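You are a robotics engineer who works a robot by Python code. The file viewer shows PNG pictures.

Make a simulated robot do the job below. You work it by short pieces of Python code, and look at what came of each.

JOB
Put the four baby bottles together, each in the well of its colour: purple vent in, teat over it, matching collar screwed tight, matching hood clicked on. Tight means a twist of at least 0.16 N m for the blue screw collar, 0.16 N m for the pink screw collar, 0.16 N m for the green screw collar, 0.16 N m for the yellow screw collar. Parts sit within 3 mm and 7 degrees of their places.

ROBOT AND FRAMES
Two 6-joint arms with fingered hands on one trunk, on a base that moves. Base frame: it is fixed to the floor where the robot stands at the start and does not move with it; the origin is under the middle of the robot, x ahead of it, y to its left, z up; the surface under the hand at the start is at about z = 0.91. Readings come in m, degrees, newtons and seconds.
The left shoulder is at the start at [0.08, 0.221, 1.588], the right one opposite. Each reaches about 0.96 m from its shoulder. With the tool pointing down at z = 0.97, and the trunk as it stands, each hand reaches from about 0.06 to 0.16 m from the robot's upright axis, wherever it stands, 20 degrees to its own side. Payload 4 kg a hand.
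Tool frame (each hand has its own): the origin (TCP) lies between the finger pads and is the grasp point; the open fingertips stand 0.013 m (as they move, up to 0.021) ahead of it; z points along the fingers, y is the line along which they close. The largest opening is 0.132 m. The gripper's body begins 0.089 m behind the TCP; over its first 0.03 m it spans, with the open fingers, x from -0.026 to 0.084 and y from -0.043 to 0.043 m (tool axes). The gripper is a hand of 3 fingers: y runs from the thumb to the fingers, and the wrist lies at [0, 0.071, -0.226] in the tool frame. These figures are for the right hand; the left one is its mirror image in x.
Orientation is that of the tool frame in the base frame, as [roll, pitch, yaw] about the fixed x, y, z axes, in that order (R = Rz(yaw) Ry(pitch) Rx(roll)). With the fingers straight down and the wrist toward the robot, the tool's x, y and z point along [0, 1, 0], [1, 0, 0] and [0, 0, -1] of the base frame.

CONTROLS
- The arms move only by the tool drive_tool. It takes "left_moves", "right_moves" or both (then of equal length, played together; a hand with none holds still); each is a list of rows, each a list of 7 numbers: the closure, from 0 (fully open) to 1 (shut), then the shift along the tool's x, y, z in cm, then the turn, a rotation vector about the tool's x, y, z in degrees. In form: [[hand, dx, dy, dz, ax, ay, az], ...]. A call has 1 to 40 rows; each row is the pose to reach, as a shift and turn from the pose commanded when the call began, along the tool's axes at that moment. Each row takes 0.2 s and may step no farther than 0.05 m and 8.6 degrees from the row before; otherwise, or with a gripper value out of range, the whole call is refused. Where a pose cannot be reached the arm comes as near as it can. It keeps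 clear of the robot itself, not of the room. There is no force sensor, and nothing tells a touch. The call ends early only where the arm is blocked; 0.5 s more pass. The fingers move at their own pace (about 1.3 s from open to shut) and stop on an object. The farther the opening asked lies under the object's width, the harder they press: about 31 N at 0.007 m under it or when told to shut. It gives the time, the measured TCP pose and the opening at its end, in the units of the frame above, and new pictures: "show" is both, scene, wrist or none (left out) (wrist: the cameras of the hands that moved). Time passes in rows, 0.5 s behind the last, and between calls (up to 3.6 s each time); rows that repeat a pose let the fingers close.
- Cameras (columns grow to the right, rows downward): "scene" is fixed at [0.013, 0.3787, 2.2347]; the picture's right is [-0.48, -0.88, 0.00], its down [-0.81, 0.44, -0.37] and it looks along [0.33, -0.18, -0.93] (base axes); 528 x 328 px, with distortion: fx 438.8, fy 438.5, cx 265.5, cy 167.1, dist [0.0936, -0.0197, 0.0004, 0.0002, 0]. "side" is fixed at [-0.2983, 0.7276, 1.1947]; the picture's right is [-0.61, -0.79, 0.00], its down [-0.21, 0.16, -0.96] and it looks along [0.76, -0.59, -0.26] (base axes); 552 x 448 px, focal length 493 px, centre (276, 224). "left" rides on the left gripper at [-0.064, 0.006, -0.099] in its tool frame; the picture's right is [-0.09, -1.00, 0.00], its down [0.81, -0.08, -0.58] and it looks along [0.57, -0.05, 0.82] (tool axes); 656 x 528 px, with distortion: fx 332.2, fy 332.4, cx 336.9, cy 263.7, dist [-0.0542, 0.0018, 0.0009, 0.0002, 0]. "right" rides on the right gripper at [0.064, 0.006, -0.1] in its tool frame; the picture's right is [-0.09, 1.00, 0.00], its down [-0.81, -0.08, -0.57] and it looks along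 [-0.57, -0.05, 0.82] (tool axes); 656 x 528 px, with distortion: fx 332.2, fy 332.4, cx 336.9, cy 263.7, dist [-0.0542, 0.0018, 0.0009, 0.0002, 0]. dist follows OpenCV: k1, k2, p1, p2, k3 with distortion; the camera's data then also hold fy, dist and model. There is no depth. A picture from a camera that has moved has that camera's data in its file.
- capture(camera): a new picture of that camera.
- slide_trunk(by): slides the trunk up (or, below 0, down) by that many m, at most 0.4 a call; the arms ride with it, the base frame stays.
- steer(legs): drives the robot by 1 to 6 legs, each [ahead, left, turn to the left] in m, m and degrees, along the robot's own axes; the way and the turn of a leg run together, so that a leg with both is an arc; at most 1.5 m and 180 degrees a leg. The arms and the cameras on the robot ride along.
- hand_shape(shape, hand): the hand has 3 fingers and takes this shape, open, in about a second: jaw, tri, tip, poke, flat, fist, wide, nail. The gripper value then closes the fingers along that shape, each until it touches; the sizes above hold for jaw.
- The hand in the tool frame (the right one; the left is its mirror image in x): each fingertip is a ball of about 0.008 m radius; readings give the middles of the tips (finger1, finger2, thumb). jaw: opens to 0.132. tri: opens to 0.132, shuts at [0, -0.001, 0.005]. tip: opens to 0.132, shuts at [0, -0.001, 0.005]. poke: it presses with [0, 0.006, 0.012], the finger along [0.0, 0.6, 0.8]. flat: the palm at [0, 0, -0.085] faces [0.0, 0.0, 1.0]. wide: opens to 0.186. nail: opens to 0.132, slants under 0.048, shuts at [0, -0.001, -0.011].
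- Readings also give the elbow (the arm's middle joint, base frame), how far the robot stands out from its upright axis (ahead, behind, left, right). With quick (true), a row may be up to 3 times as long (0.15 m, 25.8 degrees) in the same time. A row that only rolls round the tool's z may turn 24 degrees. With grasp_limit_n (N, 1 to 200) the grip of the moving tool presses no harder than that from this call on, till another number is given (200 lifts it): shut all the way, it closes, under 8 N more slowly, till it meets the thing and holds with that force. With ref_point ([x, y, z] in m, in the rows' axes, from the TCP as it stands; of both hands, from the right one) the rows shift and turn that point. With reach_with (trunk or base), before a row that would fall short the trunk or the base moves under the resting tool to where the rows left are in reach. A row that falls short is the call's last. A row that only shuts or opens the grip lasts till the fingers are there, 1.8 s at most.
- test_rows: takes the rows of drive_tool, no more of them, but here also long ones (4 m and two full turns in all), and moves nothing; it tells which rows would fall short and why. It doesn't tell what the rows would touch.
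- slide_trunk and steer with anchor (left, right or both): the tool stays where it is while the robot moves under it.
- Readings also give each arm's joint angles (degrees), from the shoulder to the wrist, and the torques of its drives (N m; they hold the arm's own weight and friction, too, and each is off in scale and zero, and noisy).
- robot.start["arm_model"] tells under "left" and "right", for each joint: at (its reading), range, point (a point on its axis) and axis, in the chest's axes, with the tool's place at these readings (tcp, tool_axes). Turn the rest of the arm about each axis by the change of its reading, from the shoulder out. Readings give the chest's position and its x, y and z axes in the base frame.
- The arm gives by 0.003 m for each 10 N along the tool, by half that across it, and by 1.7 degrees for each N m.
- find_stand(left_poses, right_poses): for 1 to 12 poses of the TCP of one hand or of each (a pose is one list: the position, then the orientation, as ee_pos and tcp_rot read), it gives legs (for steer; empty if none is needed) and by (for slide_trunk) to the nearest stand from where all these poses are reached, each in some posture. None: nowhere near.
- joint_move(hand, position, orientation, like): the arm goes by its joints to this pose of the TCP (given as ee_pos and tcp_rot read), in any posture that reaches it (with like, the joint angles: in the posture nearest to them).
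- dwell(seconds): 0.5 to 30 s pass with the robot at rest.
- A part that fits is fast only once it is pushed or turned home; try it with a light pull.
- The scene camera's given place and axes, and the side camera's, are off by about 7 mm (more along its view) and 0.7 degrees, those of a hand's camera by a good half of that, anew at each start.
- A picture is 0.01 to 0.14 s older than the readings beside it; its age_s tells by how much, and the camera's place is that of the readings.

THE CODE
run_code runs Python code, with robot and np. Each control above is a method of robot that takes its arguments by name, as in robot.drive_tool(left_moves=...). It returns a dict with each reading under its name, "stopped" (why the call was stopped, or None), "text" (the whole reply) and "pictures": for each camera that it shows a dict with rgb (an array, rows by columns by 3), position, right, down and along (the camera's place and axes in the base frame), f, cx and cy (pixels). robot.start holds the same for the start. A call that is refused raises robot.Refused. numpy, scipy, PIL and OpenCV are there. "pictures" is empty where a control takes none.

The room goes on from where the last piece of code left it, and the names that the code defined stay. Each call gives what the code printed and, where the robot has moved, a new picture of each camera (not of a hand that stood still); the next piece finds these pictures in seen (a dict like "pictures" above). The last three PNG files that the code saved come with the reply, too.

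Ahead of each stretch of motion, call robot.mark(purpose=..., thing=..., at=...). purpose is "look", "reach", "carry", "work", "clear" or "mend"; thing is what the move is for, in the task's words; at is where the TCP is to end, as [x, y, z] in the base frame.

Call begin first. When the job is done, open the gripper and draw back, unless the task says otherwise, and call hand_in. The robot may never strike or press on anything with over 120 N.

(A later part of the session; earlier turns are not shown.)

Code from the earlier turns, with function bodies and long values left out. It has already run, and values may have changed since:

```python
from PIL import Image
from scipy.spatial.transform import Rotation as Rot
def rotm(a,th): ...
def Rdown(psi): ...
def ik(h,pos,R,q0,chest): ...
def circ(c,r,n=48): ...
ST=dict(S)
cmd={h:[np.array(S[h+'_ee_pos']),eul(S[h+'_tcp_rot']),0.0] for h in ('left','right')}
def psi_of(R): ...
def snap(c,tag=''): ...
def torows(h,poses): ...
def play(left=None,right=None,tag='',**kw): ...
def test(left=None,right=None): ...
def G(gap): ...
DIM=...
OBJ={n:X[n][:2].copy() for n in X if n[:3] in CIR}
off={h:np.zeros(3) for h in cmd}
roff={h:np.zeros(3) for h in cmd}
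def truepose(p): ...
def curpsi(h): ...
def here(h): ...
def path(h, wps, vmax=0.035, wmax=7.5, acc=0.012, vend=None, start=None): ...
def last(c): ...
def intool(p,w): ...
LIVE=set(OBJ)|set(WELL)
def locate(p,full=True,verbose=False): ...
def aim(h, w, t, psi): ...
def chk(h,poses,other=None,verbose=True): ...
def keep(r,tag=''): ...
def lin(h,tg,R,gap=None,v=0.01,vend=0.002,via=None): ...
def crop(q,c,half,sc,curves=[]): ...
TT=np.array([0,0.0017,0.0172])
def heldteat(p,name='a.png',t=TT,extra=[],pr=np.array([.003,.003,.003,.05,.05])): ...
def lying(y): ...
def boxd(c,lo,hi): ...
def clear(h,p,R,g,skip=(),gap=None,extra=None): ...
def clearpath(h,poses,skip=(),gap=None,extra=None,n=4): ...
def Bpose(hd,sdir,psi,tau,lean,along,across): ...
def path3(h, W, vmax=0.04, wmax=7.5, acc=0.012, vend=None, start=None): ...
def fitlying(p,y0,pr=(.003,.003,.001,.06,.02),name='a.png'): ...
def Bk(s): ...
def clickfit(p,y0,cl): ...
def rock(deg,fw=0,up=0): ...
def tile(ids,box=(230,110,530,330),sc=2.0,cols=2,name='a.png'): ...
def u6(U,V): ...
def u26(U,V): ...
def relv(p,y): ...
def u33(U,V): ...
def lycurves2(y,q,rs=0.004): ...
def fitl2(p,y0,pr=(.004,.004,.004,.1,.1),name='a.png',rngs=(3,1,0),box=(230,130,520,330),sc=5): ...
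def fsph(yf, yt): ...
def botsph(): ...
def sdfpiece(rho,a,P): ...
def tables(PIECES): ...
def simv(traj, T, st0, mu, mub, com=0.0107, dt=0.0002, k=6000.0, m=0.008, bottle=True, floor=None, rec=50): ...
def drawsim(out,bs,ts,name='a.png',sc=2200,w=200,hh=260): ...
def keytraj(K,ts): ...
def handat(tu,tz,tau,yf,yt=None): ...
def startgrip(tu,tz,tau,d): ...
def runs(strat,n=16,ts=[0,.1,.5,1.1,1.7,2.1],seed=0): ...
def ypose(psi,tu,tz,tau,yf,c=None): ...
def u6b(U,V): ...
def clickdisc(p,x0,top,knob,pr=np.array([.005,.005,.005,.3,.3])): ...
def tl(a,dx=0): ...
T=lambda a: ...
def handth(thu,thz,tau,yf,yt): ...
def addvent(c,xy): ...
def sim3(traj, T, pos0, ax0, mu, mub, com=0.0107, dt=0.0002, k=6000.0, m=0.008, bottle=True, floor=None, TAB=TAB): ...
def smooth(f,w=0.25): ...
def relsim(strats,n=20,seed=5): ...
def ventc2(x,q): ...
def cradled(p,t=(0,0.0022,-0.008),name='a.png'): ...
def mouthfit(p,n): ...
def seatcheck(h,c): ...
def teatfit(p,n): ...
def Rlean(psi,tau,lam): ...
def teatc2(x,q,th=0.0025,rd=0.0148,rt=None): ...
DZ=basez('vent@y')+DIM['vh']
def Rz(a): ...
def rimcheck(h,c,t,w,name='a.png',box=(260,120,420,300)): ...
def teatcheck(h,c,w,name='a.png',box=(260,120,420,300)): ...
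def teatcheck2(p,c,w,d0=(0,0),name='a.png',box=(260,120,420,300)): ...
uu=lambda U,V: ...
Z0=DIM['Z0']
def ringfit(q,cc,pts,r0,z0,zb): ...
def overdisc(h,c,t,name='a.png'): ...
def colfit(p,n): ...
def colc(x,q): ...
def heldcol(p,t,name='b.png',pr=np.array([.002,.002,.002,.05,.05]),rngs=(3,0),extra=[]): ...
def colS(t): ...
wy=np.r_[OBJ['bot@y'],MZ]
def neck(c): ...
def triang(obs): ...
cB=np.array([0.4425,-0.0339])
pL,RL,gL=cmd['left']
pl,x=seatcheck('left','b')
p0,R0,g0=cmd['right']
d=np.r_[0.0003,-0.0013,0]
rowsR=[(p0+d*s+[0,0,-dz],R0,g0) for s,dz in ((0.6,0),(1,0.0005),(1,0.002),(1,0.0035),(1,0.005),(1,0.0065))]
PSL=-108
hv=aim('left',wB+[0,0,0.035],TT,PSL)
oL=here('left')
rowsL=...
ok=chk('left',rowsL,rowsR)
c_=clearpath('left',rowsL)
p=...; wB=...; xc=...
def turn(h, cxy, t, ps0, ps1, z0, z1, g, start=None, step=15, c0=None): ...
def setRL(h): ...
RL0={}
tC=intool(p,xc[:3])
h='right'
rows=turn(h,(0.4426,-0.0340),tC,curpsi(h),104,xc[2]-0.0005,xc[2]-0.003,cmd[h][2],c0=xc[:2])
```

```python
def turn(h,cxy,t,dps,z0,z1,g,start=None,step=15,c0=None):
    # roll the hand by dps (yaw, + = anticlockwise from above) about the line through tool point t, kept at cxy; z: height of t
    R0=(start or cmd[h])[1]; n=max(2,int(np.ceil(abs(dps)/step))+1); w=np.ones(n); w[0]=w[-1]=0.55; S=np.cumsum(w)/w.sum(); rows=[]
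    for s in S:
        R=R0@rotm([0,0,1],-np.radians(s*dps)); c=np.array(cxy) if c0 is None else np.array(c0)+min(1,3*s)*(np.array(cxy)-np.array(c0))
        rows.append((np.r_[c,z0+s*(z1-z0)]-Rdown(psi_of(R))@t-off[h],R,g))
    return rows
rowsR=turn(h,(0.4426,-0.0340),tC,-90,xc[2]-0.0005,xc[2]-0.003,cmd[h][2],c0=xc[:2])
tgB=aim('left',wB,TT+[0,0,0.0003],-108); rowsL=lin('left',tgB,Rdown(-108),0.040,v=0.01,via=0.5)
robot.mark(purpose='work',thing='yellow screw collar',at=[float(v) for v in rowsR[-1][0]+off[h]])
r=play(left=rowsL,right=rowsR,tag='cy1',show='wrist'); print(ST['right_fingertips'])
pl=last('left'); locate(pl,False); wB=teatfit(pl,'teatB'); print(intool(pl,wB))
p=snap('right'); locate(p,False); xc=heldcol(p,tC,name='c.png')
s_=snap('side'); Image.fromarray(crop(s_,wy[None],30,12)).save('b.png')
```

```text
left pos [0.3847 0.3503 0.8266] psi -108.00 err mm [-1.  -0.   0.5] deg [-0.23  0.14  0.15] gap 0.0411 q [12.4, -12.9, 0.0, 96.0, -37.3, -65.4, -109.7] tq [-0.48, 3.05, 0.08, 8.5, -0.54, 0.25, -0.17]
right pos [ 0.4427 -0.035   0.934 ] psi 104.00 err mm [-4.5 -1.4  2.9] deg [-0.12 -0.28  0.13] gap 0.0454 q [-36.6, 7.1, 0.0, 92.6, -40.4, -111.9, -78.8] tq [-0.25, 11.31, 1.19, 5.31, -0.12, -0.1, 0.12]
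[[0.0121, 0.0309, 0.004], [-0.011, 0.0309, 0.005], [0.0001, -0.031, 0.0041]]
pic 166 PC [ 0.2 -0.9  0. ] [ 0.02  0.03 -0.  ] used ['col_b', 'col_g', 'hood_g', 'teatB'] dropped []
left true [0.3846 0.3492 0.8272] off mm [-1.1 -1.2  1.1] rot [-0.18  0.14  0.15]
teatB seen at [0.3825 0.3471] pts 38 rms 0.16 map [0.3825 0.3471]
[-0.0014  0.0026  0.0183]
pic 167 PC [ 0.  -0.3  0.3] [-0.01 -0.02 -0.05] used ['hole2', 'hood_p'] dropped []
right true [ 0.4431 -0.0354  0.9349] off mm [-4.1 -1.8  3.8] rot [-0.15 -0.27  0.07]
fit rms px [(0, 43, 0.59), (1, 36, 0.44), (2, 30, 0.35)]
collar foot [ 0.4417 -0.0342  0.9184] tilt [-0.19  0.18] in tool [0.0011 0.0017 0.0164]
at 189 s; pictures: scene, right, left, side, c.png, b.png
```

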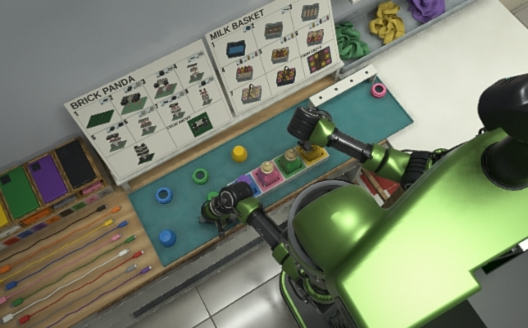

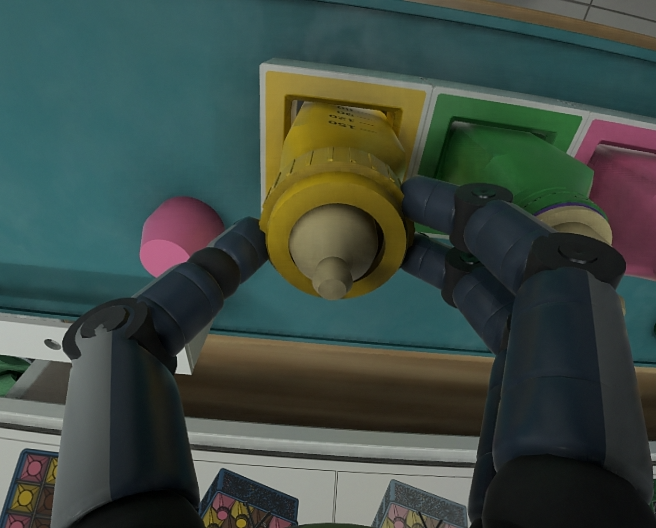

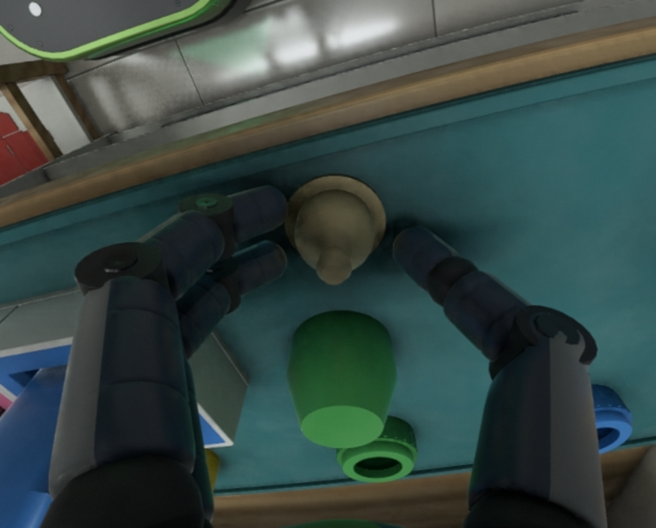

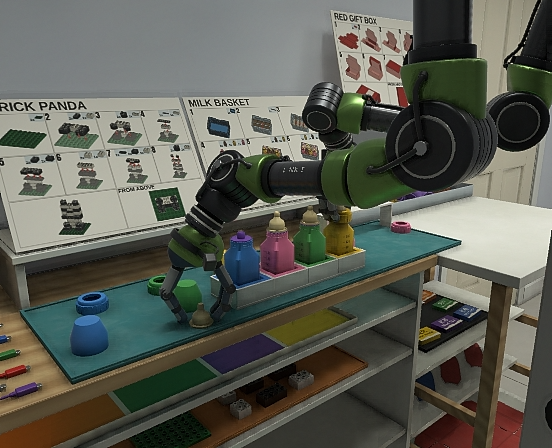

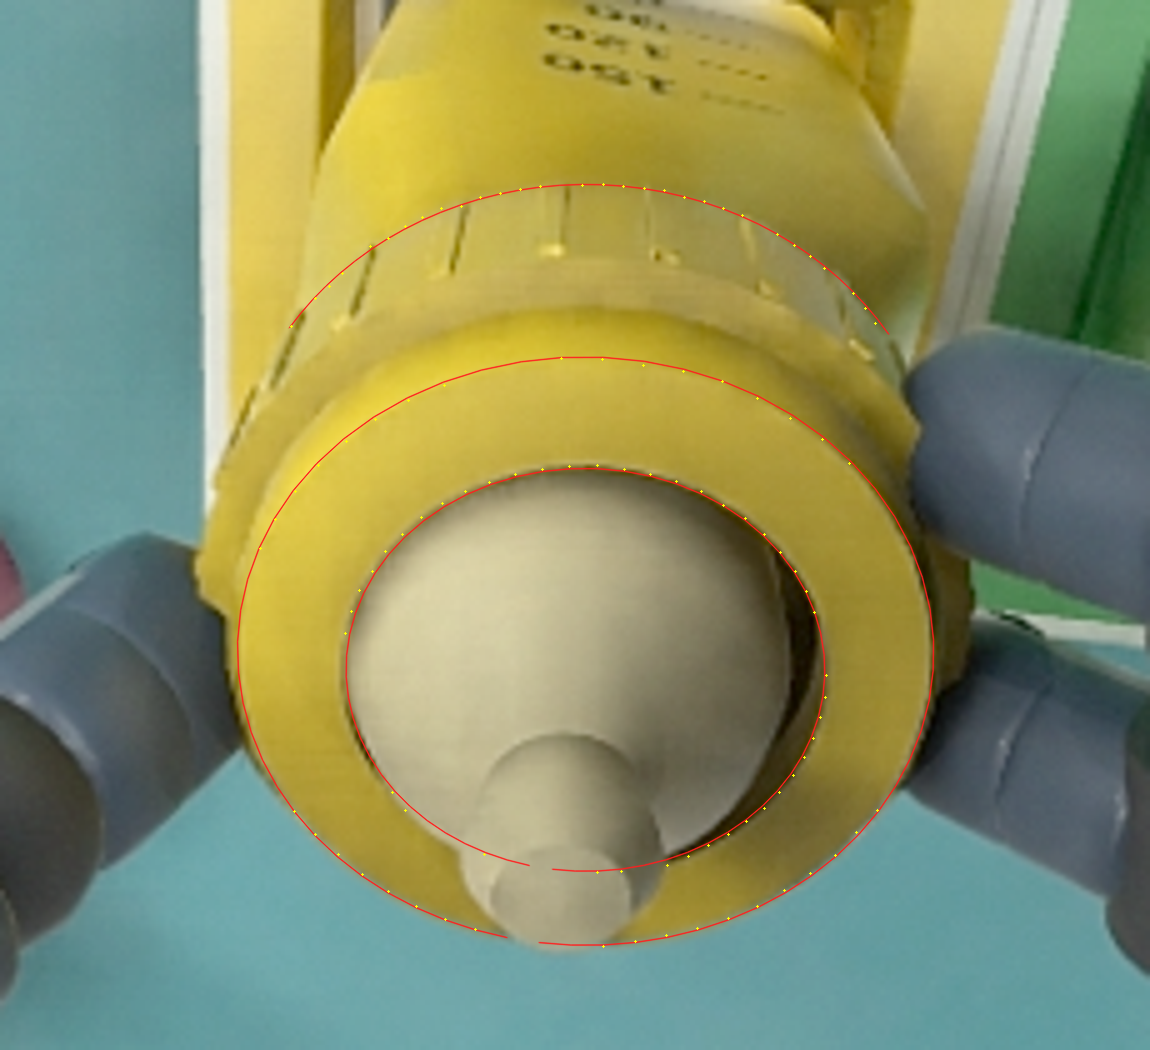

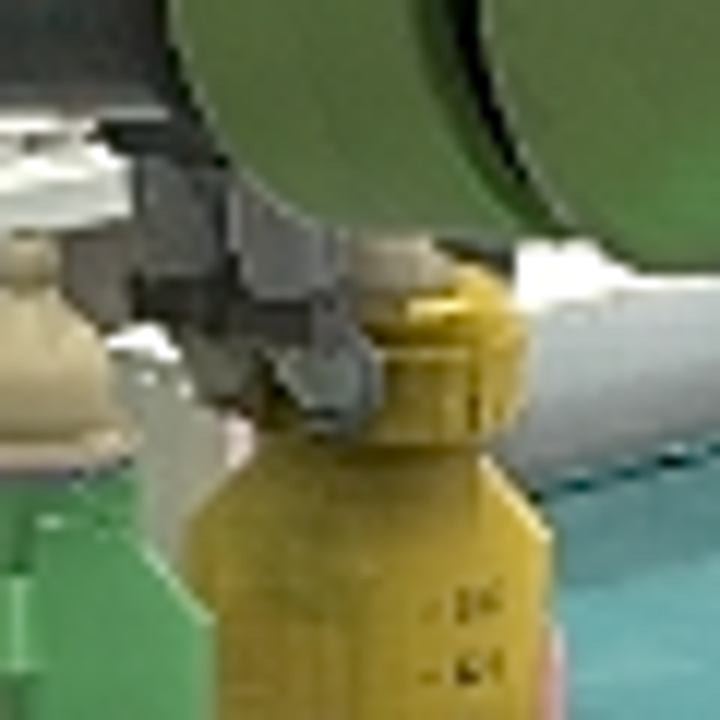

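```python
ch0=np.array(ST['chest position']); print(ch0,ST['trunk travel left (down, up)'])
def prange(h,xy,z,dz,ps0,mm=3):
    ch=ch0+[0,0,dz]; q0=np.array([-33,-4,0,105,-25,-75,-130.]) if h=='right' else np.array([0,-4,0,105,-35,-75,-120.]); q0,e,m=ik(h,np.r_[xy,z],Rdown(ps0),q0,ch); res=[]
    if e>1e-3 or m<mm: return None
    for sg in (-1,1):
        q=q0.copy(); ps=ps0; mn=99
        while abs(ps-ps0)<360:
            q2,e,m=ik(h,np.r_[xy,z],Rdown(ps+2*sg),q,ch)
            if e>1e-3 or m<mm: break
            q=q2; ps+=2*sg; mn=min(mn,115-abs(q[5]))
        res.append((ps,round(mn)))
    return res
for dz in (0,0.04,0.06,0.08):
    print('trunk',dz)
    for hh,ps0 in (('right',160),('left',-130)):
        print(' ',hh,{c:prange(hh,OBJ['bot@'+c],0.930,dz,ps0) for c in 'ygpb'})
    for hh,ps0,ns in (('right',140,['col_p','hood_p','hood_y']),('left',-120,['col_b','col_g','hood_b','hood_g','hood_y','teatB'])):
        print(' ',hh,{n:prange(hh,OBJ[n],0.825 if n[0]!='h' else 0.835,dz,ps0) for n in ns})
```

```text
[0.0029 0.0012 1.5068] [-0.76, 0.08]
trunk 0
  right {'y': [(104, 4), (198, 39)], 'g': [(110, 4), (208, 34)], 'p': [(108, 3), (216, 32)], 'b': [(90, 11), (222, 34)]}
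  left {'y': [(-206, 17), (-108, 4)], 'g': [(-196, 22), (-102, 4)], 'p': [(-184, 29), (-92, 4)], 'b': [(-170, 37), (-78, 3)]}
  right {'col_p': [(-4, 15), (154, 70)], 'hood_p': [(34, 3), (182, 52)], 'hood_y': None}
  left {'col_b': [(-144, 69), (-52, 37)], 'col_g': [(-158, 57), (-8, 16)], 'hood_b': [(-130, 68), (16, 3)], 'hood_g': [(-156, 54), (-32, 4)], 'hood_y': [(-176, 45), (168, 10)], 'teatB': [(-150, 59), (-28, 3)]}
trunk 0.04
  right {'y': [(94, 4), (198, 45)], 'g': [(98, 4), (208, 40)], 'p': [(88, 3), (216, 38)], 'b': [(118, 25), (224, 40)]}
  left {'y': [(-206, 22), (-96, 3)], 'g': [(-196, 27), (-92, 4)], 'p': [(-184, 34), (-82, 4)], 'b': [(-170, 43), (-68, 3)]}
  right {'col_p': [(46, 34), (154, 77)], 'hood_p': [(-162, 15), (184, 58)], 'hood_y': None}
  left {'col_b': [(-146, 76), (-80, 58)], 'col_g': [(-160, 64), (-54, 35)], 'hood_b': [(-132, 75), (216, 14)], 'hood_g': [(-156, 60), (190, 3)], 'hood_y': [(-178, 51), (-58, 28)], 'teatB': [(-152, 65), (-4, 3)]}
trunk 0.06
  right {'y': [(86, 3), (200, 47)], 'g': [(90, 3), (210, 42)], 'p': [(-126, 4), (218, 41)], 'b': [(130, 33), (224, 43)]}
  left {'y': [(-206, 25), (-90, 4)], 'g': [(-196, 29), (-86, 3)], 'p': [(-184, 37), (-76, 3)], 'b': [(-170, 46), (-64, 4)]}
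  right {'col_p': [(64, 44), (154, 81)], 'hood_p': [(48, 25), (184, 61)], 'hood_y': None}
  left {'col_b': [(-146, 81), (-98, 70)], 'col_g': [(-160, 67), (-72, 45)], 'hood_b': [(-132, 79), (6, 24)], 'hood_g': [(-158, 63), (190, 8)], 'hood_y': [(-178, 54), (-78, 38)], 'teatB': [(-152, 67), (196, 5)]}
trunk 0.08
  right {'y': [(80, 4), (200, 50)], 'g': [(78, 3), (210, 45)], 'p': [(60, 13), (218, 43)], 'b': [(142, 42), (224, 47)]}
  left {'y': [(-208, 28), (-80, 4)], 'g': [(-198, 32), (-78, 3)], 'p': [(-184, 39), (-70, 3)], 'b': [(-172, 48), (-58, 4)]}
  right {'col_p': [(82, 56), (156, 86)], 'hood_p': [(72, 35), (184, 64)], 'hood_y': None}
  left {'col_b': [(-122, 91), (-120, 99)], 'col_g': [(-160, 71), (-90, 57)], 'hood_b': [(-132, 82), (-20, 34)], 'hood_g': [(-158, 66), (190, 14)], 'hood_y': [(-178, 58), (-94, 49)], 'teatB': [(-152, 70), (198, 9)]}
at 189 s; pictures: none, as the robot has not moved
```

```python
def prange2(h,xy,z,d,ps0,mm=3):
    ch=ch0+d; q0=np.array([-33,10,0,85,-25,-75,-130.]) if h=='right' else np.array([0,10,0,85,-35,-75,-120.]); q0,e,m=ik(h,np.r_[xy,z],Rdown(ps0),q0,ch); res=[]; me=99
    if e>1e-3 or m<mm: return None
    for sg in (-1,1):
        q=q0.copy(); ps=ps0
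        while abs(ps-ps0)<360:
            q2,e,m=ik(h,np.r_[xy,z],Rdown(ps+4*sg),q,ch)
            if e>1e-3 or m<mm: break
            q=q2; ps+=4*sg; me=min(me,q[3])
        res.append(ps)
    return (*res,round(me))
for bx in (-0.03,-0.06,-0.09,-0.12):
  for dz in (0.0,0.04,0.075):
    d=np.array([bx,0,dz]); print(bx,dz,'R',{c:prange2('right',OBJ['bot@'+c],0.932,d,165) for c in 'ygp'},'L',{c:prange2('left',OBJ['bot@'+c],0.932,d,-135) for c in 'gpb'})
for bx in (-0.06,-0.09):
  for dz in (-0.12,-0.06,0.0):
    d=np.array([bx,0,dz]); print(bx,dz,{n:prange2(hh,OBJ[n],0.825 if n[0]!='h' else 0.835,d,ps0) for hh,ps0,ns in (('right',140,['col_p','hood_p']),('left',-125,['col_b','col_g','hood_b','hood_y'])) for n in ns})
```

```text
-0.03 0.0 R {'y': (101, 197, 86), 'g': (105, 205, 75), 'p': (101, 213, 55)} L {'g': (-191, -99, 88), 'p': (-183, -91, 94), 'b': (-167, -79, 97)}
-0.03 0.04 R {'y': (89, 197, 76), 'g': (93, 205, 64), 'p': (-127, 213, 24)} L {'g': (-195, -87, 79), 'p': (-183, -79, 85), 'b': (-171, -67, 88)}
-0.03 0.075 R {'y': (77, 197, 66), 'g': (69, 205, 48), 'p': (89, 213, 15)} L {'g': (-195, -75, 69), 'p': (-183, -71, 77), 'b': (-171, -59, 80)}
-0.06 0.0 R {'y': (97, 193, 79), 'g': (97, 201, 67), 'p': (85, 209, 40)} L {'g': (-191, -95, 82), 'p': (-179, -87, 88), 'b': (-167, -75, 90)}
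-0.06 0.04 R {'y': (85, 193, 69), 'g': (81, 205, 53), 'p': (85, 213, 16)} L {'g': (-191, -83, 72), 'p': (-183, -75, 78), 'b': (-171, -67, 82)}
-0.06 0.075 R {'y': (65, 193, 55), 'g': (-139, 205, 29), 'p': (109, 213, 9)} L {'g': (-191, -67, 60), 'p': (-183, -63, 69), 'b': (-171, -55, 72)}
-0.09 0.0 R {'y': (89, 193, 70), 'g': (89, 201, 56), 'p': (81, 209, 12)} L {'g': (-191, -91, 75), 'p': (-179, -83, 81), 'b': (-167, -75, 84)}
-0.09 0.04 R {'y': (77, 193, 59), 'g': (-139, 201, 28), 'p': (109, 209, 21)} L {'g': (-191, -75, 62), 'p': (-179, -71, 71), 'b': (-171, -63, 74)}
-0.09 0.075 R {'y': (33, 193, 37), 'g': (73, 201, 12), 'p': (129, 209, 20)} L {'g': (-191, -55, 47), 'p': (-183, -55, 59), 'b': (-171, -47, 63)}
-0.12 0.0 R {'y': (81, 189, 60), 'g': (73, 201, 39), 'p': (105, 209, 15)} L {'g': (-187, -83, 65), 'p': (-179, -79, 73), 'b': (-167, -71, 76)}
-0.12 0.04 R {'y': (57, 193, 42), 'g': (73, 201, 10), 'p': (125, 209, 12)} L {'g': (-191, -67, 50), 'p': (-179, -63, 60), 'b': (-171, -55, 64)}
-0.12 0.075 R {'y': (49, 193, 12), 'g': (101, 201, 20), 'p': (145, 209, 15)} L {'g': (-191, 153, 22), 'p': (-179, -39, 44), 'b': (-171, -35, 50)}
-0.06 -0.12 {'col_p': (40, 152, 52), 'hood_p': (80, 180, 69), 'col_b': (-145, -29, 13), 'col_g': (-157, -45, 50), 'hood_b': (-133, -37, 74), 'hood_y': (-173, -65, 55)}
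-0.06 -0.06 {'col_p': (24, 152, 13), 'hood_p': (52, 180, 47), 'col_b': (-145, -61, 14), 'col_g': (-157, -33, 8), 'hood_b': (-133, -13, 55), 'hood_y': (-173, -37, 15)}
-0.06 0.0 {'col_p': (68, 156, 14), 'hood_p': (56, 180, 12), 'col_b': (-149, -101, 21), 'col_g': (-161, -77, 18), 'hood_b': (-133, 15, 10), 'hood_y': (-177, -85, 21)}
-0.09 -0.12 {'col_p': (16, 152, 16), 'hood_p': (72, 180, 57), 'col_b': (-145, -57, 19), 'col_g': (-157, -29, 19), 'hood_b': (-133, -33, 66), 'hood_y': (-173, -29, 15)}
-0.09 -0.06 {'col_p': (56, 156, 16), 'hood_p': (36, 180, 12), 'col_b': (-149, -85, 15), 'col_g': (-161, -65, 18), 'hood_b': (-137, 3, 39), 'hood_y': (-173, -73, 20)}
-0.09 0.0 {'col_p': (92, 156, 12), 'hood_p': (88, 180, 22), 'col_b': None, 'col_g': (-161, -101, 17), 'hood_b': (-137, -21, 8), 'hood_y': (-177, -109, 21)}
at 189 s; pictures: none, as the robot has not moved
```

```python
from PIL import Image
for c in ('right','left','side'):
    p=snap(c); Image.fromarray(p['rgb']).resize((p['rgb'].shape[1]*3//2,p['rgb'].shape[0]*3//2),Image.LANCZOS).save(c+'_now.png')
print(list(ST.keys()))
```

```text
['stopped', 'text', 'time', 'left_ee_pos', 'left_tcp_rot', 'left_finger_gap', 'left_shape', 'left_fingertips', 'left_joint angles', 'left_joint torques', 'left_elbow', 'right_ee_pos', 'right_tcp_rot', 'right_finger_gap', 'right_shape', 'right_fingertips', 'right_joint angles', 'right_joint torques', 'right_elbow', 'trunk travel left (down, up)', 'robot x, y, heading', 'stands out', 'chest position', 'chest axes', 'pictures', 'arm_model', "left joints allow a turn about the tool's z of", "right joints allow a turn about the tool's z of", 'taken']
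at 189 s; pictures: right_now.png, left_now.png, side_now.png
```

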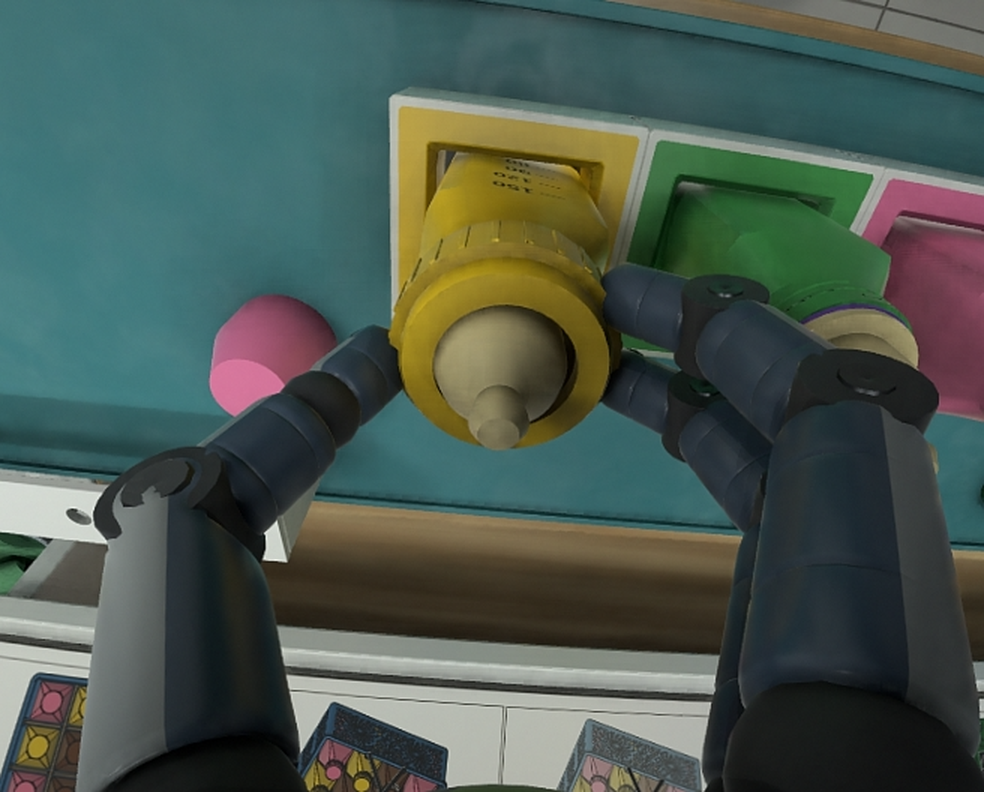

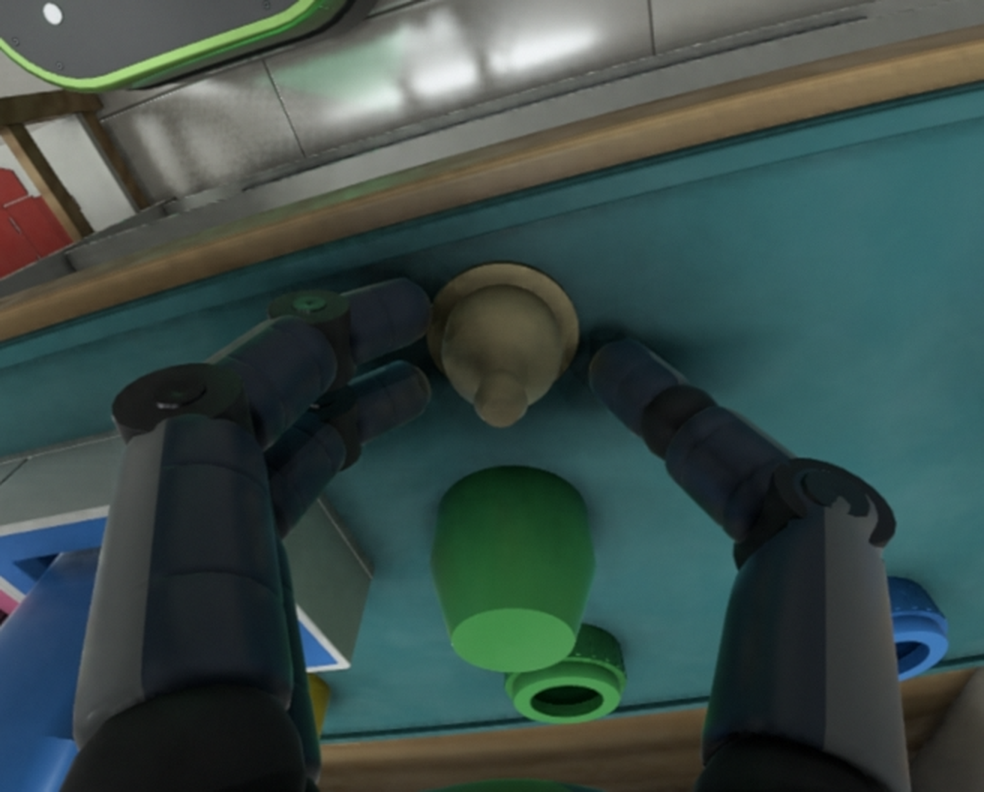

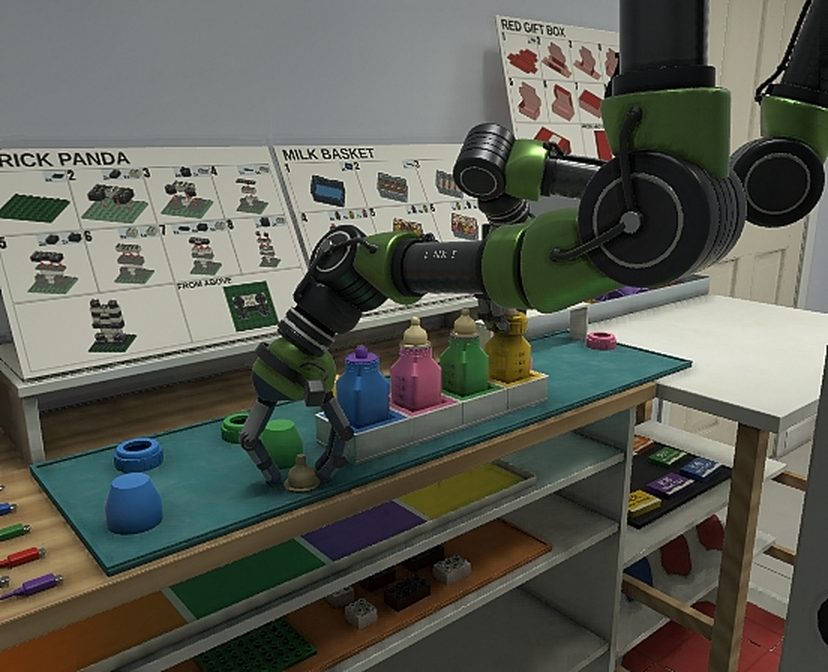

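```python
p=last('left'); locate(p,False); xt=heldteat(p,'a.png',t=np.array([-0.0014,0.0026,0.0183]))
w=np.r_[xt[:2],DIM['Z0']]
tg=aim('left',w,TT,-108); print('target',tg,'now',here('left'),'d mm',np.round(1e3*(tg-here('left')),1))
```

```text
pic 170 PC [ 0.2 -0.9 -0. ] [ 0.02  0.02 -0.  ] used ['col_b', 'col_g', 'hood_g', 'teatB'] dropped []
left true [0.3846 0.3492 0.8272] off mm [-1.1 -1.2  1.1] rot [-0.18  0.13  0.15]
fit rms px [(0, 42, 0.49), (1, 28, 0.52), (2, 14, 0.61)]
teat foot [0.3821 0.3472 0.8092] tilt [-0.22  0.14] in tool [-0.0018  0.0026  0.018 ]
target [0.3826 0.3488 0.8261] now [0.3846 0.3492 0.8272] d mm [-2.  -0.4 -1.1]
at 189 s; pictures: a.png
```

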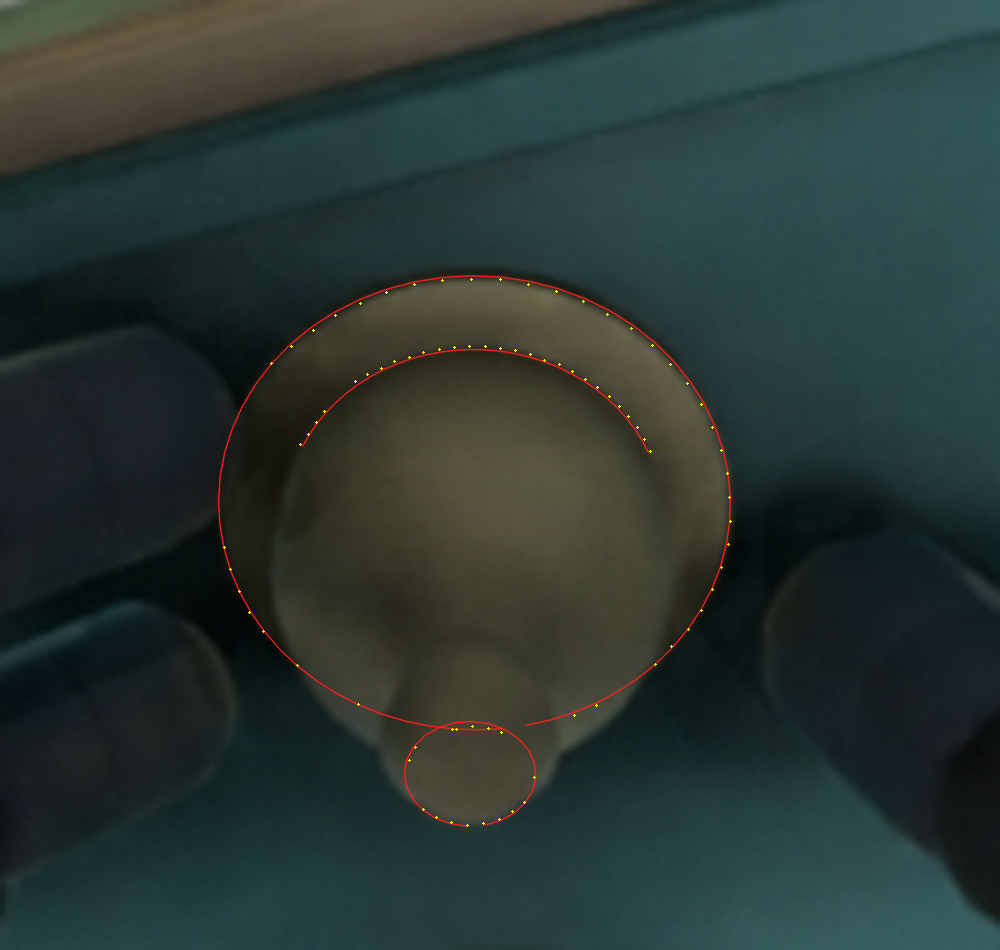

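```python
robot.mark(purpose='reach',thing='teat for the blue bottle',at=[float(v) for v in tg])
p0,R0,g0=cmd['left']; b=tg-off['left']
rows=[(p0+0.6*(b-p0),R0,g0),(b,R0,g0),(b,R0,G(0.014))]
r=play(left=rows,grasp_limit_n=5,tag='close teatB')
p=snap('left'); LIVE.discard('teatB'); locate(p,False); xt=heldteat(p,'a.png')
```

```text
left pos [0.382  0.3492 0.8263] psi -108.00 err mm [-1.8 -0.7  1.3] deg [-0.23  0.14  0.15] gap 0.0253 q [12.5, -13.1, 0.0, 95.8, -37.4, -65.1, -109.5] tq [-0.41, 3.2, -0.17, 8.34, -0.53, 0.21, -0.21]
pic 172 PC [ 0.2 -0.3 -0.4] [ 0.06 -0.02 -0.05] used ['col_b', 'col_g', 'hood_g'] dropped []
left true [0.3827 0.3489 0.8255] off mm [-1.1 -1.1  0.4] rot [-0.2   0.16  0.15]
fit rms px [(0, 22, 0.53), (1, 22, 0.5), (2, 21, 0.26)]
teat foot [0.3827 0.3467 0.8088] tilt [2.38 0.35] in tool [0.0006 0.002  0.0166]
at 190 s; pictures: scene, left, side, a.png
```

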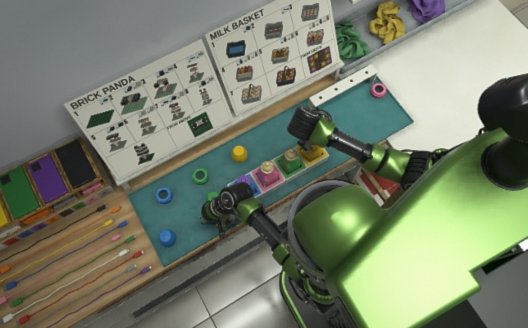

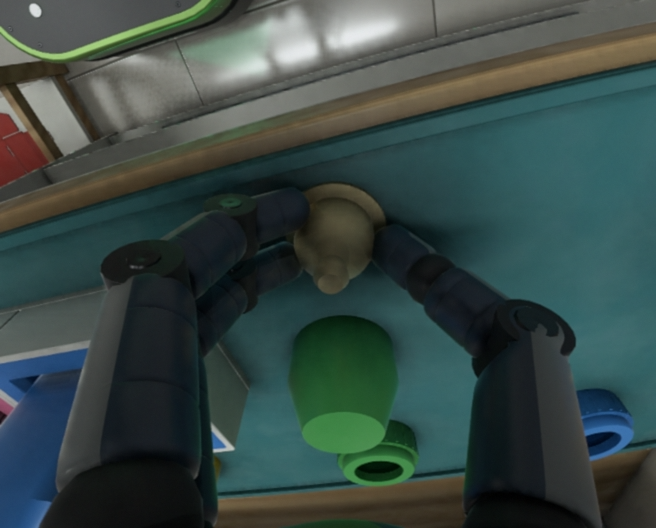

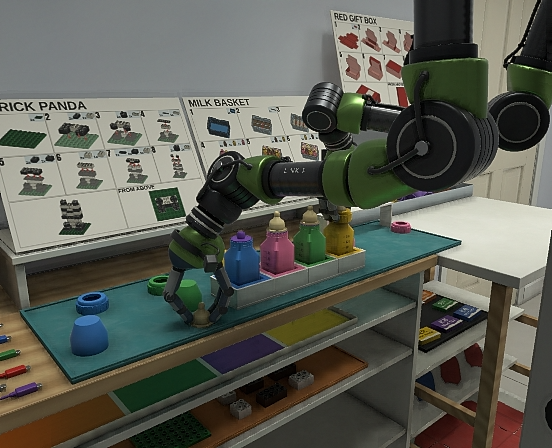

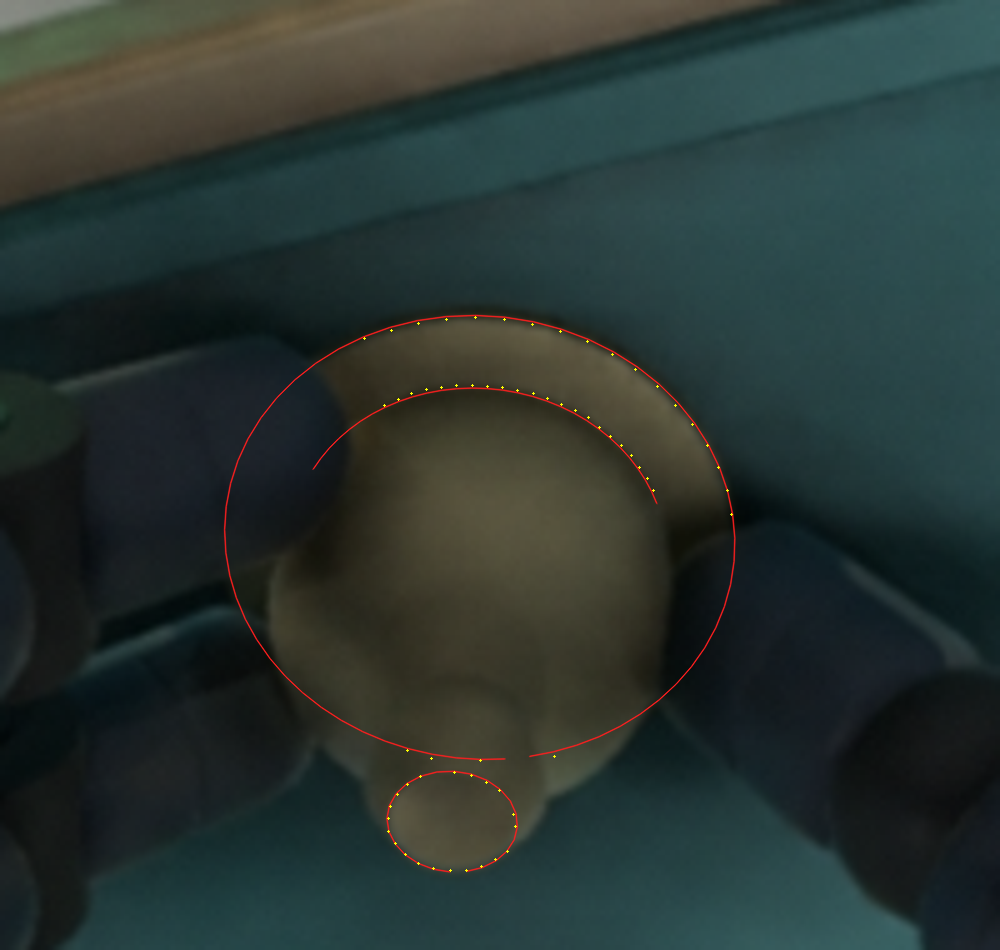

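```python
tT=intool(p,xt[:3]); 
p0,R0,g0=cmd['right']
rows=[(p0+[0,0,0.001],R0,G(0.066))]
clearpath('right',rows,skip=('obs@y',))
robot.mark(purpose='work',thing='yellow screw collar',at=[0.4431,-0.0354,0.935])
r=play(right=rows,tag='open y')
robot.mark(purpose='carry',thing='teat for the blue bottle',at=[0.3827,0.3489,0.886])
r=keep(robot.slide_trunk(by=0.06,anchor='right'),'trunk up'); print(r['text'])
print(cmd)
```

```text
clear mm [('teat@g', 11.1), ('obs@g', 18.5), ('wells', 74.6), ('teat@p', 95.3)]
right pos [ 0.4418 -0.0354  0.9326] psi 104.10 err mm [-5.4 -1.8  0.5] deg [-0.14 -0.18  0.23] gap 0.0528 q [-36.6, 7.1, 0.0, 92.5, -40.4, -111.8, -78.8] tq [-0.99, 11.55, 1.34, 6.13, -0.46, 0.03, 0.02]
time: 192.5
left_ee_pos: [0.3825, 0.3496, 0.8843]
left_tcp_rot: [179.7, -0.1, -18.0]
left_finger_gap: 0.0255
left_shape: jaw
left_fingertips: [[-0.0115, 0.0198, 0.0058], [0.0124, 0.0205, 0.0049], [0.0002, -0.0194, 0.0022]]
left_joint angles: [12.3, -13.2, 0.0, 95.8, -37.5, -65.1, -109.3]
left_joint torques: [-0.59, 3.34, 0.09, 8.55, -0.49, 0.12, -0.23]
left_elbow: [0.0333, 0.2101, 1.1903]
right_ee_pos: [0.4431, -0.036, 0.9345]
right_tcp_rot: [-179.4, 0.0, -165.9]
right_finger_gap: 0.0656
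right_shape: jaw
right_fingertips: [[0.012, 0.0412, 0.005], [-0.012, 0.0412, 0.0048], [-0.0004, -0.0425, 0.0039]]
right_joint angles: [-36.6, 7.5, 0.0, 82.0, -38.3, -104.0, -72.1]
right_joint torques: [-0.72, 11.37, 1.85, 6.78, -0.43, -0.16, 0.22]
right_elbow: [0.1493, -0.168, 1.2009]
trunk travel left (down, up): [-0.82, 0.02]
robot x, y, heading: [0.001, 0.0013, -0.2]
stands out: [0.491, 0.29, 0.413, 0.32]
chest position: [0.002, 0.0026, 1.5656]
chest axes: [[1.0, 0.0, -0.0015], [0.0, 1.0, -0.0007], [0.0015, 0.0007, 1.0]]
{'left': [array([0.3838, 0.3499, 0.825 ]), array([[ 0.9503, -0.3114,  0.0024],
       [-0.3114, -0.9503, -0.0015],
       [ 0.0028,  0.0007, -1.    ]]), 0.8939393939393939], 'right': [array([ 0.4472, -0.0336,  0.9321]), array([[-0.9708, -0.2398, -0.0006],
       [-0.2398,  0.9708, -0.0077],
       [ 0.0025, -0.0073, -1.    ]]), 0.5]}
at 192 s; pictures: scene, right, left, side
```

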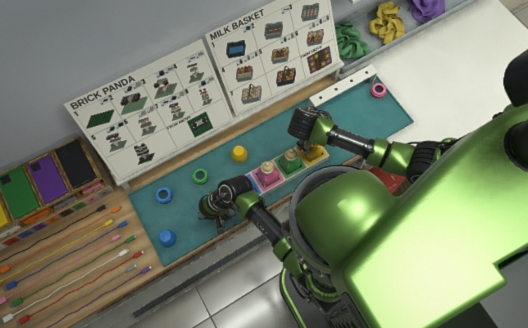

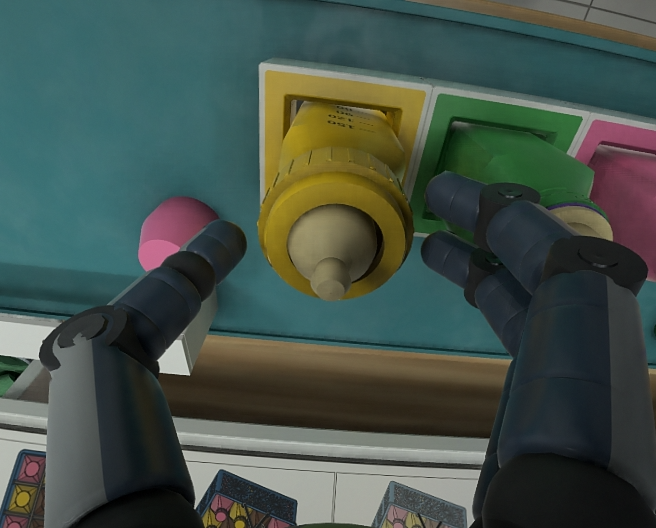

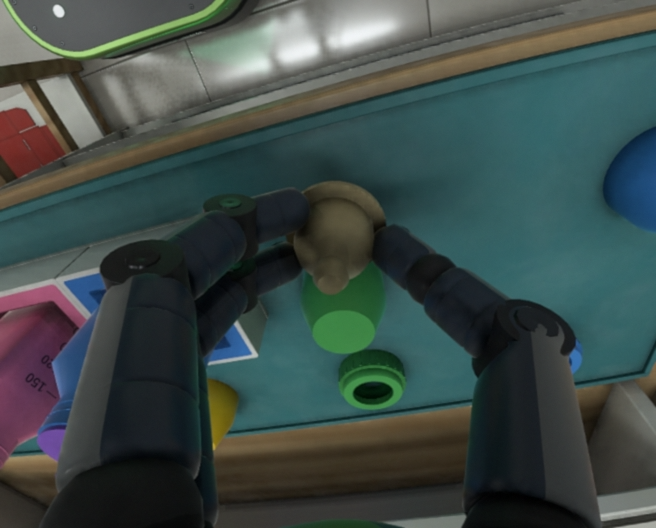

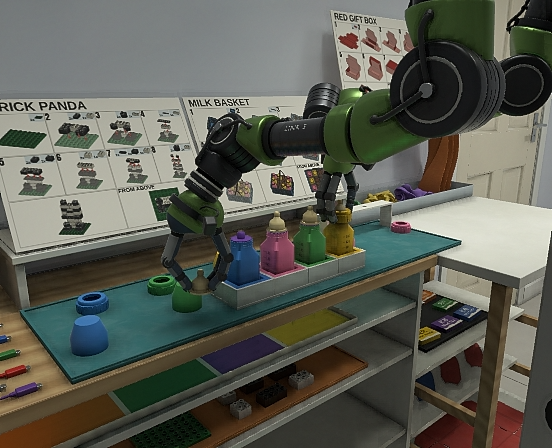

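```python
cmd['left'][0]=cmd['left'][0]+[0,0,0.06]
p=snap('left'); locate(p,False); xt=heldteat(p,'a.png'); tT=intool(p,xt[:3])
p=snap('right'); locate(p,False); o,R=truepose(p); xc=heldcol(p,R.T@(np.array([0.4425,-0.034,0.9184])-o),'b.png')
print(ST['chest position'])
for h,xy,ps in (('right',(0.4425,-0.034),150),('right',(0.4364,0.1411),150),('right',(0.4384,0.0541),150),('left',(0.4384,0.0541),-140),('left',(0.432,0.2298),-130),('left',(0.4364,0.1411),-130)):
    print(h,xy,prange(h,xy,0.933,0.06,ps),prange(h,xy,0.926,0.06,ps))
```

```text
pic 173 PC [ 0.2 -0.3  0.5] [ 0.01 -0.03  0.03] used ['col_g', 'hood_g'] dropped []
left true [0.3826 0.3483 0.8849] off mm [-1.2 -1.6 -0.2] rot [-0.24  0.15  0.14]
fit rms px [(0, 21, 0.71), (1, 21, 0.52), (2, 20, 0.26)]
teat foot [0.3816 0.3462 0.8686] tilt [2.57 1.86] in tool [-0.0003  0.0022  0.0163]
pic 174 PC [-0.1  0.7 -0.2] [ 0.03 -0.01 -0.05] used ['hole2', 'hood_p'] dropped []
right true [ 0.4433 -0.035   0.9343] off mm [-3.8 -1.4  2.2] rot [-0.12 -0.19  0.16]
fit rms px [(0, 42, 0.61), (1, 43, 0.41), (2, 29, 0.33)]
collar foot [ 0.4418 -0.0343  0.9185] tilt [0.14 0.36] in tool [0.0013 0.0013 0.0157]
[0.002, 0.0026, 1.5656]
right (0.4425, -0.034) [(88, 4), (200, 41)] [(86, 4), (200, 42)]
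right (0.4364, 0.1411) [(-126, 3), (218, 34)] [(-126, 6), (218, 35)]
right (0.4384, 0.0541) [(90, 3), (210, 36)] [(88, 3), (210, 37)]
left (0.4384, 0.0541) [(-196, 35), (-86, 3)] [(-196, 36), (-84, 3)]
left (0.432, 0.2298) [(-170, 45), (-64, 3)] [(-170, 46), (-62, 3)]
left (0.4364, 0.1411) [(-184, 36), (-78, 4)] [(-184, 37), (-76, 4)]
at 192 s; pictures: a.png, b.png
```

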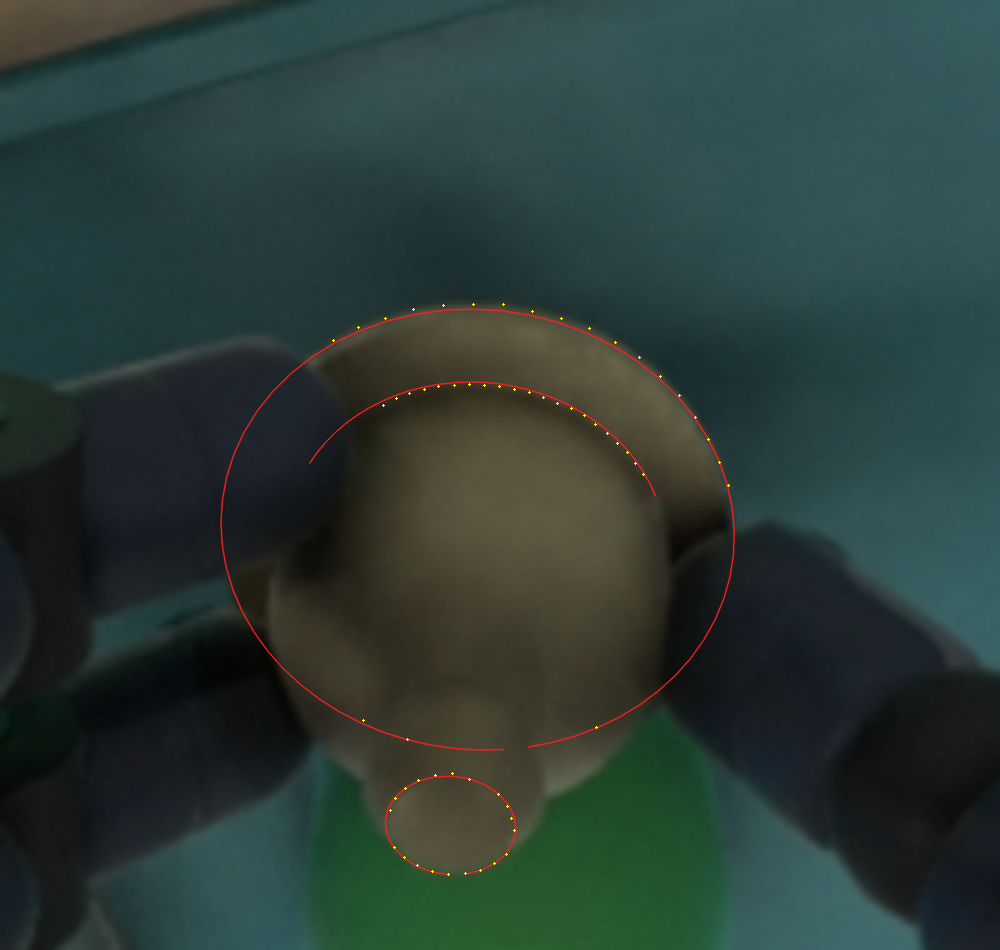

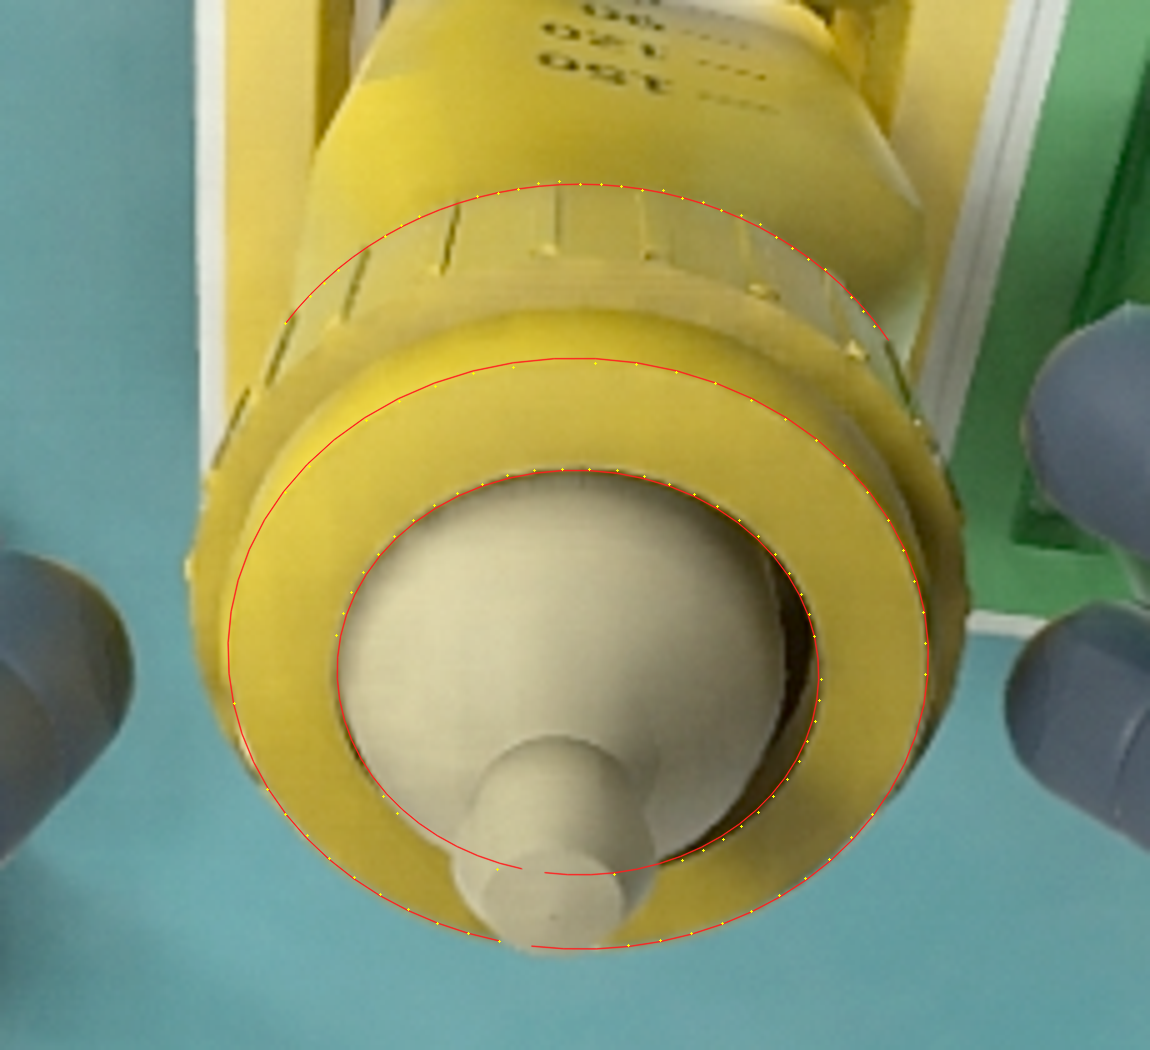

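```python
TS=np.array([0,0.001,0.0135]); PITCH=0.0032
def back(h,cxy,zf,ps,gap=0.066,start=None,step=20,t=None):
    # open hand swings back to ps round the collar whose foot is at zf
    t=TS if t is None else t; s=start or cmd[h]; w=s[0]+off[h]+Rdown(psi_of(s[1]))@t
    a=psi_of(s[1]); a=a%360 if h=='right' else a%360-360
    return turn(h,cxy,t,ps-a,w[2],zf,G(gap),start=s,step=step,c0=w[:2])
def fwd(h,cxy,zf,dps,start,g=G(0.042),n=2,step=15,t=None):
    t=TS if t is None else t
    rows=[(start[0],start[1],g)]*n
    return rows+turn(h,cxy,t,dps,zf,zf+PITCH*dps/360,g,start=rows[-1],step=step)
cy=np.array([0.4421,-0.0342])
rr=back('right',cy,0.9185,196); rr+=fwd('right',cy,0.9185,-104,rr[-1])
# left
wB=np.r_[OBJ['vent@b'],DZ]; psB=-135
hv=aim('left',wB+[0,0,0.021],tT,psB)
rl=path('left',[(np.r_[here('left')[:2]+[0.004,-0.008],0.975],-115,None,0.05,0.03),(hv+[0,0,0.008],psB,None,0.008,0.03),(hv,psB,None,0,0.008)])
print(len(rr),len(rl),hv)
tS=np.array([np.r_[tT+np.array([0.018*np.cos(a),0.018*np.sin(a),-0.002]),0.0025] for a in np.linspace(0,2*np.pi,13)[:-1]])
clearpath('left',rl,extra=tS,gap=0.0255); clearpath('left',rl[-1:],gap=0.042)
clearpath('right',rr,skip=('obs@y',))
chk('right',rr,rl); chk('left',rl,rr)
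n=max(len(rr),len(rl)); print(test(left=rl+[rl[-1]]*(n-len(rl)),right=rr+[rr[-1]]*(n-len(rr))))
```

```text
16 9 [0.4353 0.2305 0.9623]
clear mm [('vent@b', 12.4), ('obs@b', 22.5), ('teat@p', 43.2), ('hood_g', 43.8)]
clear mm [('obs@b', 4.1), ('vent@b', 5.0), ('teat@p', 39.9), ('obs@p', 44.8)]
clear mm [('teat@g', 11.5), ('obs@g', 17.7), ('wells', 70.5), ('teat@p', 95.4)]
right 16 rows; joint margin 6 at 15 arm gap 0.055 q end [ -35.   11.    0.   77.  -35. -109.  -62.]
left 9 rows; joint margin 36 at 4 arm gap 0.124 q end [  -7.  -11.    0.  107.  -33.  -72. -124.]
every row is in reach
left fingertips at the last pose, as now bent (base frame): [[0.413, 0.226, 0.958], [0.429, 0.208, 0.958], [0.45, 0.245, 0.96]]
right fingertips at the last pose, as now bent (base frame): [[0.429, 0.005, 0.926], [0.453, 0.006, 0.926], [0.444, -0.078, 0.927]]
at 192 s; pictures: scene, side
```

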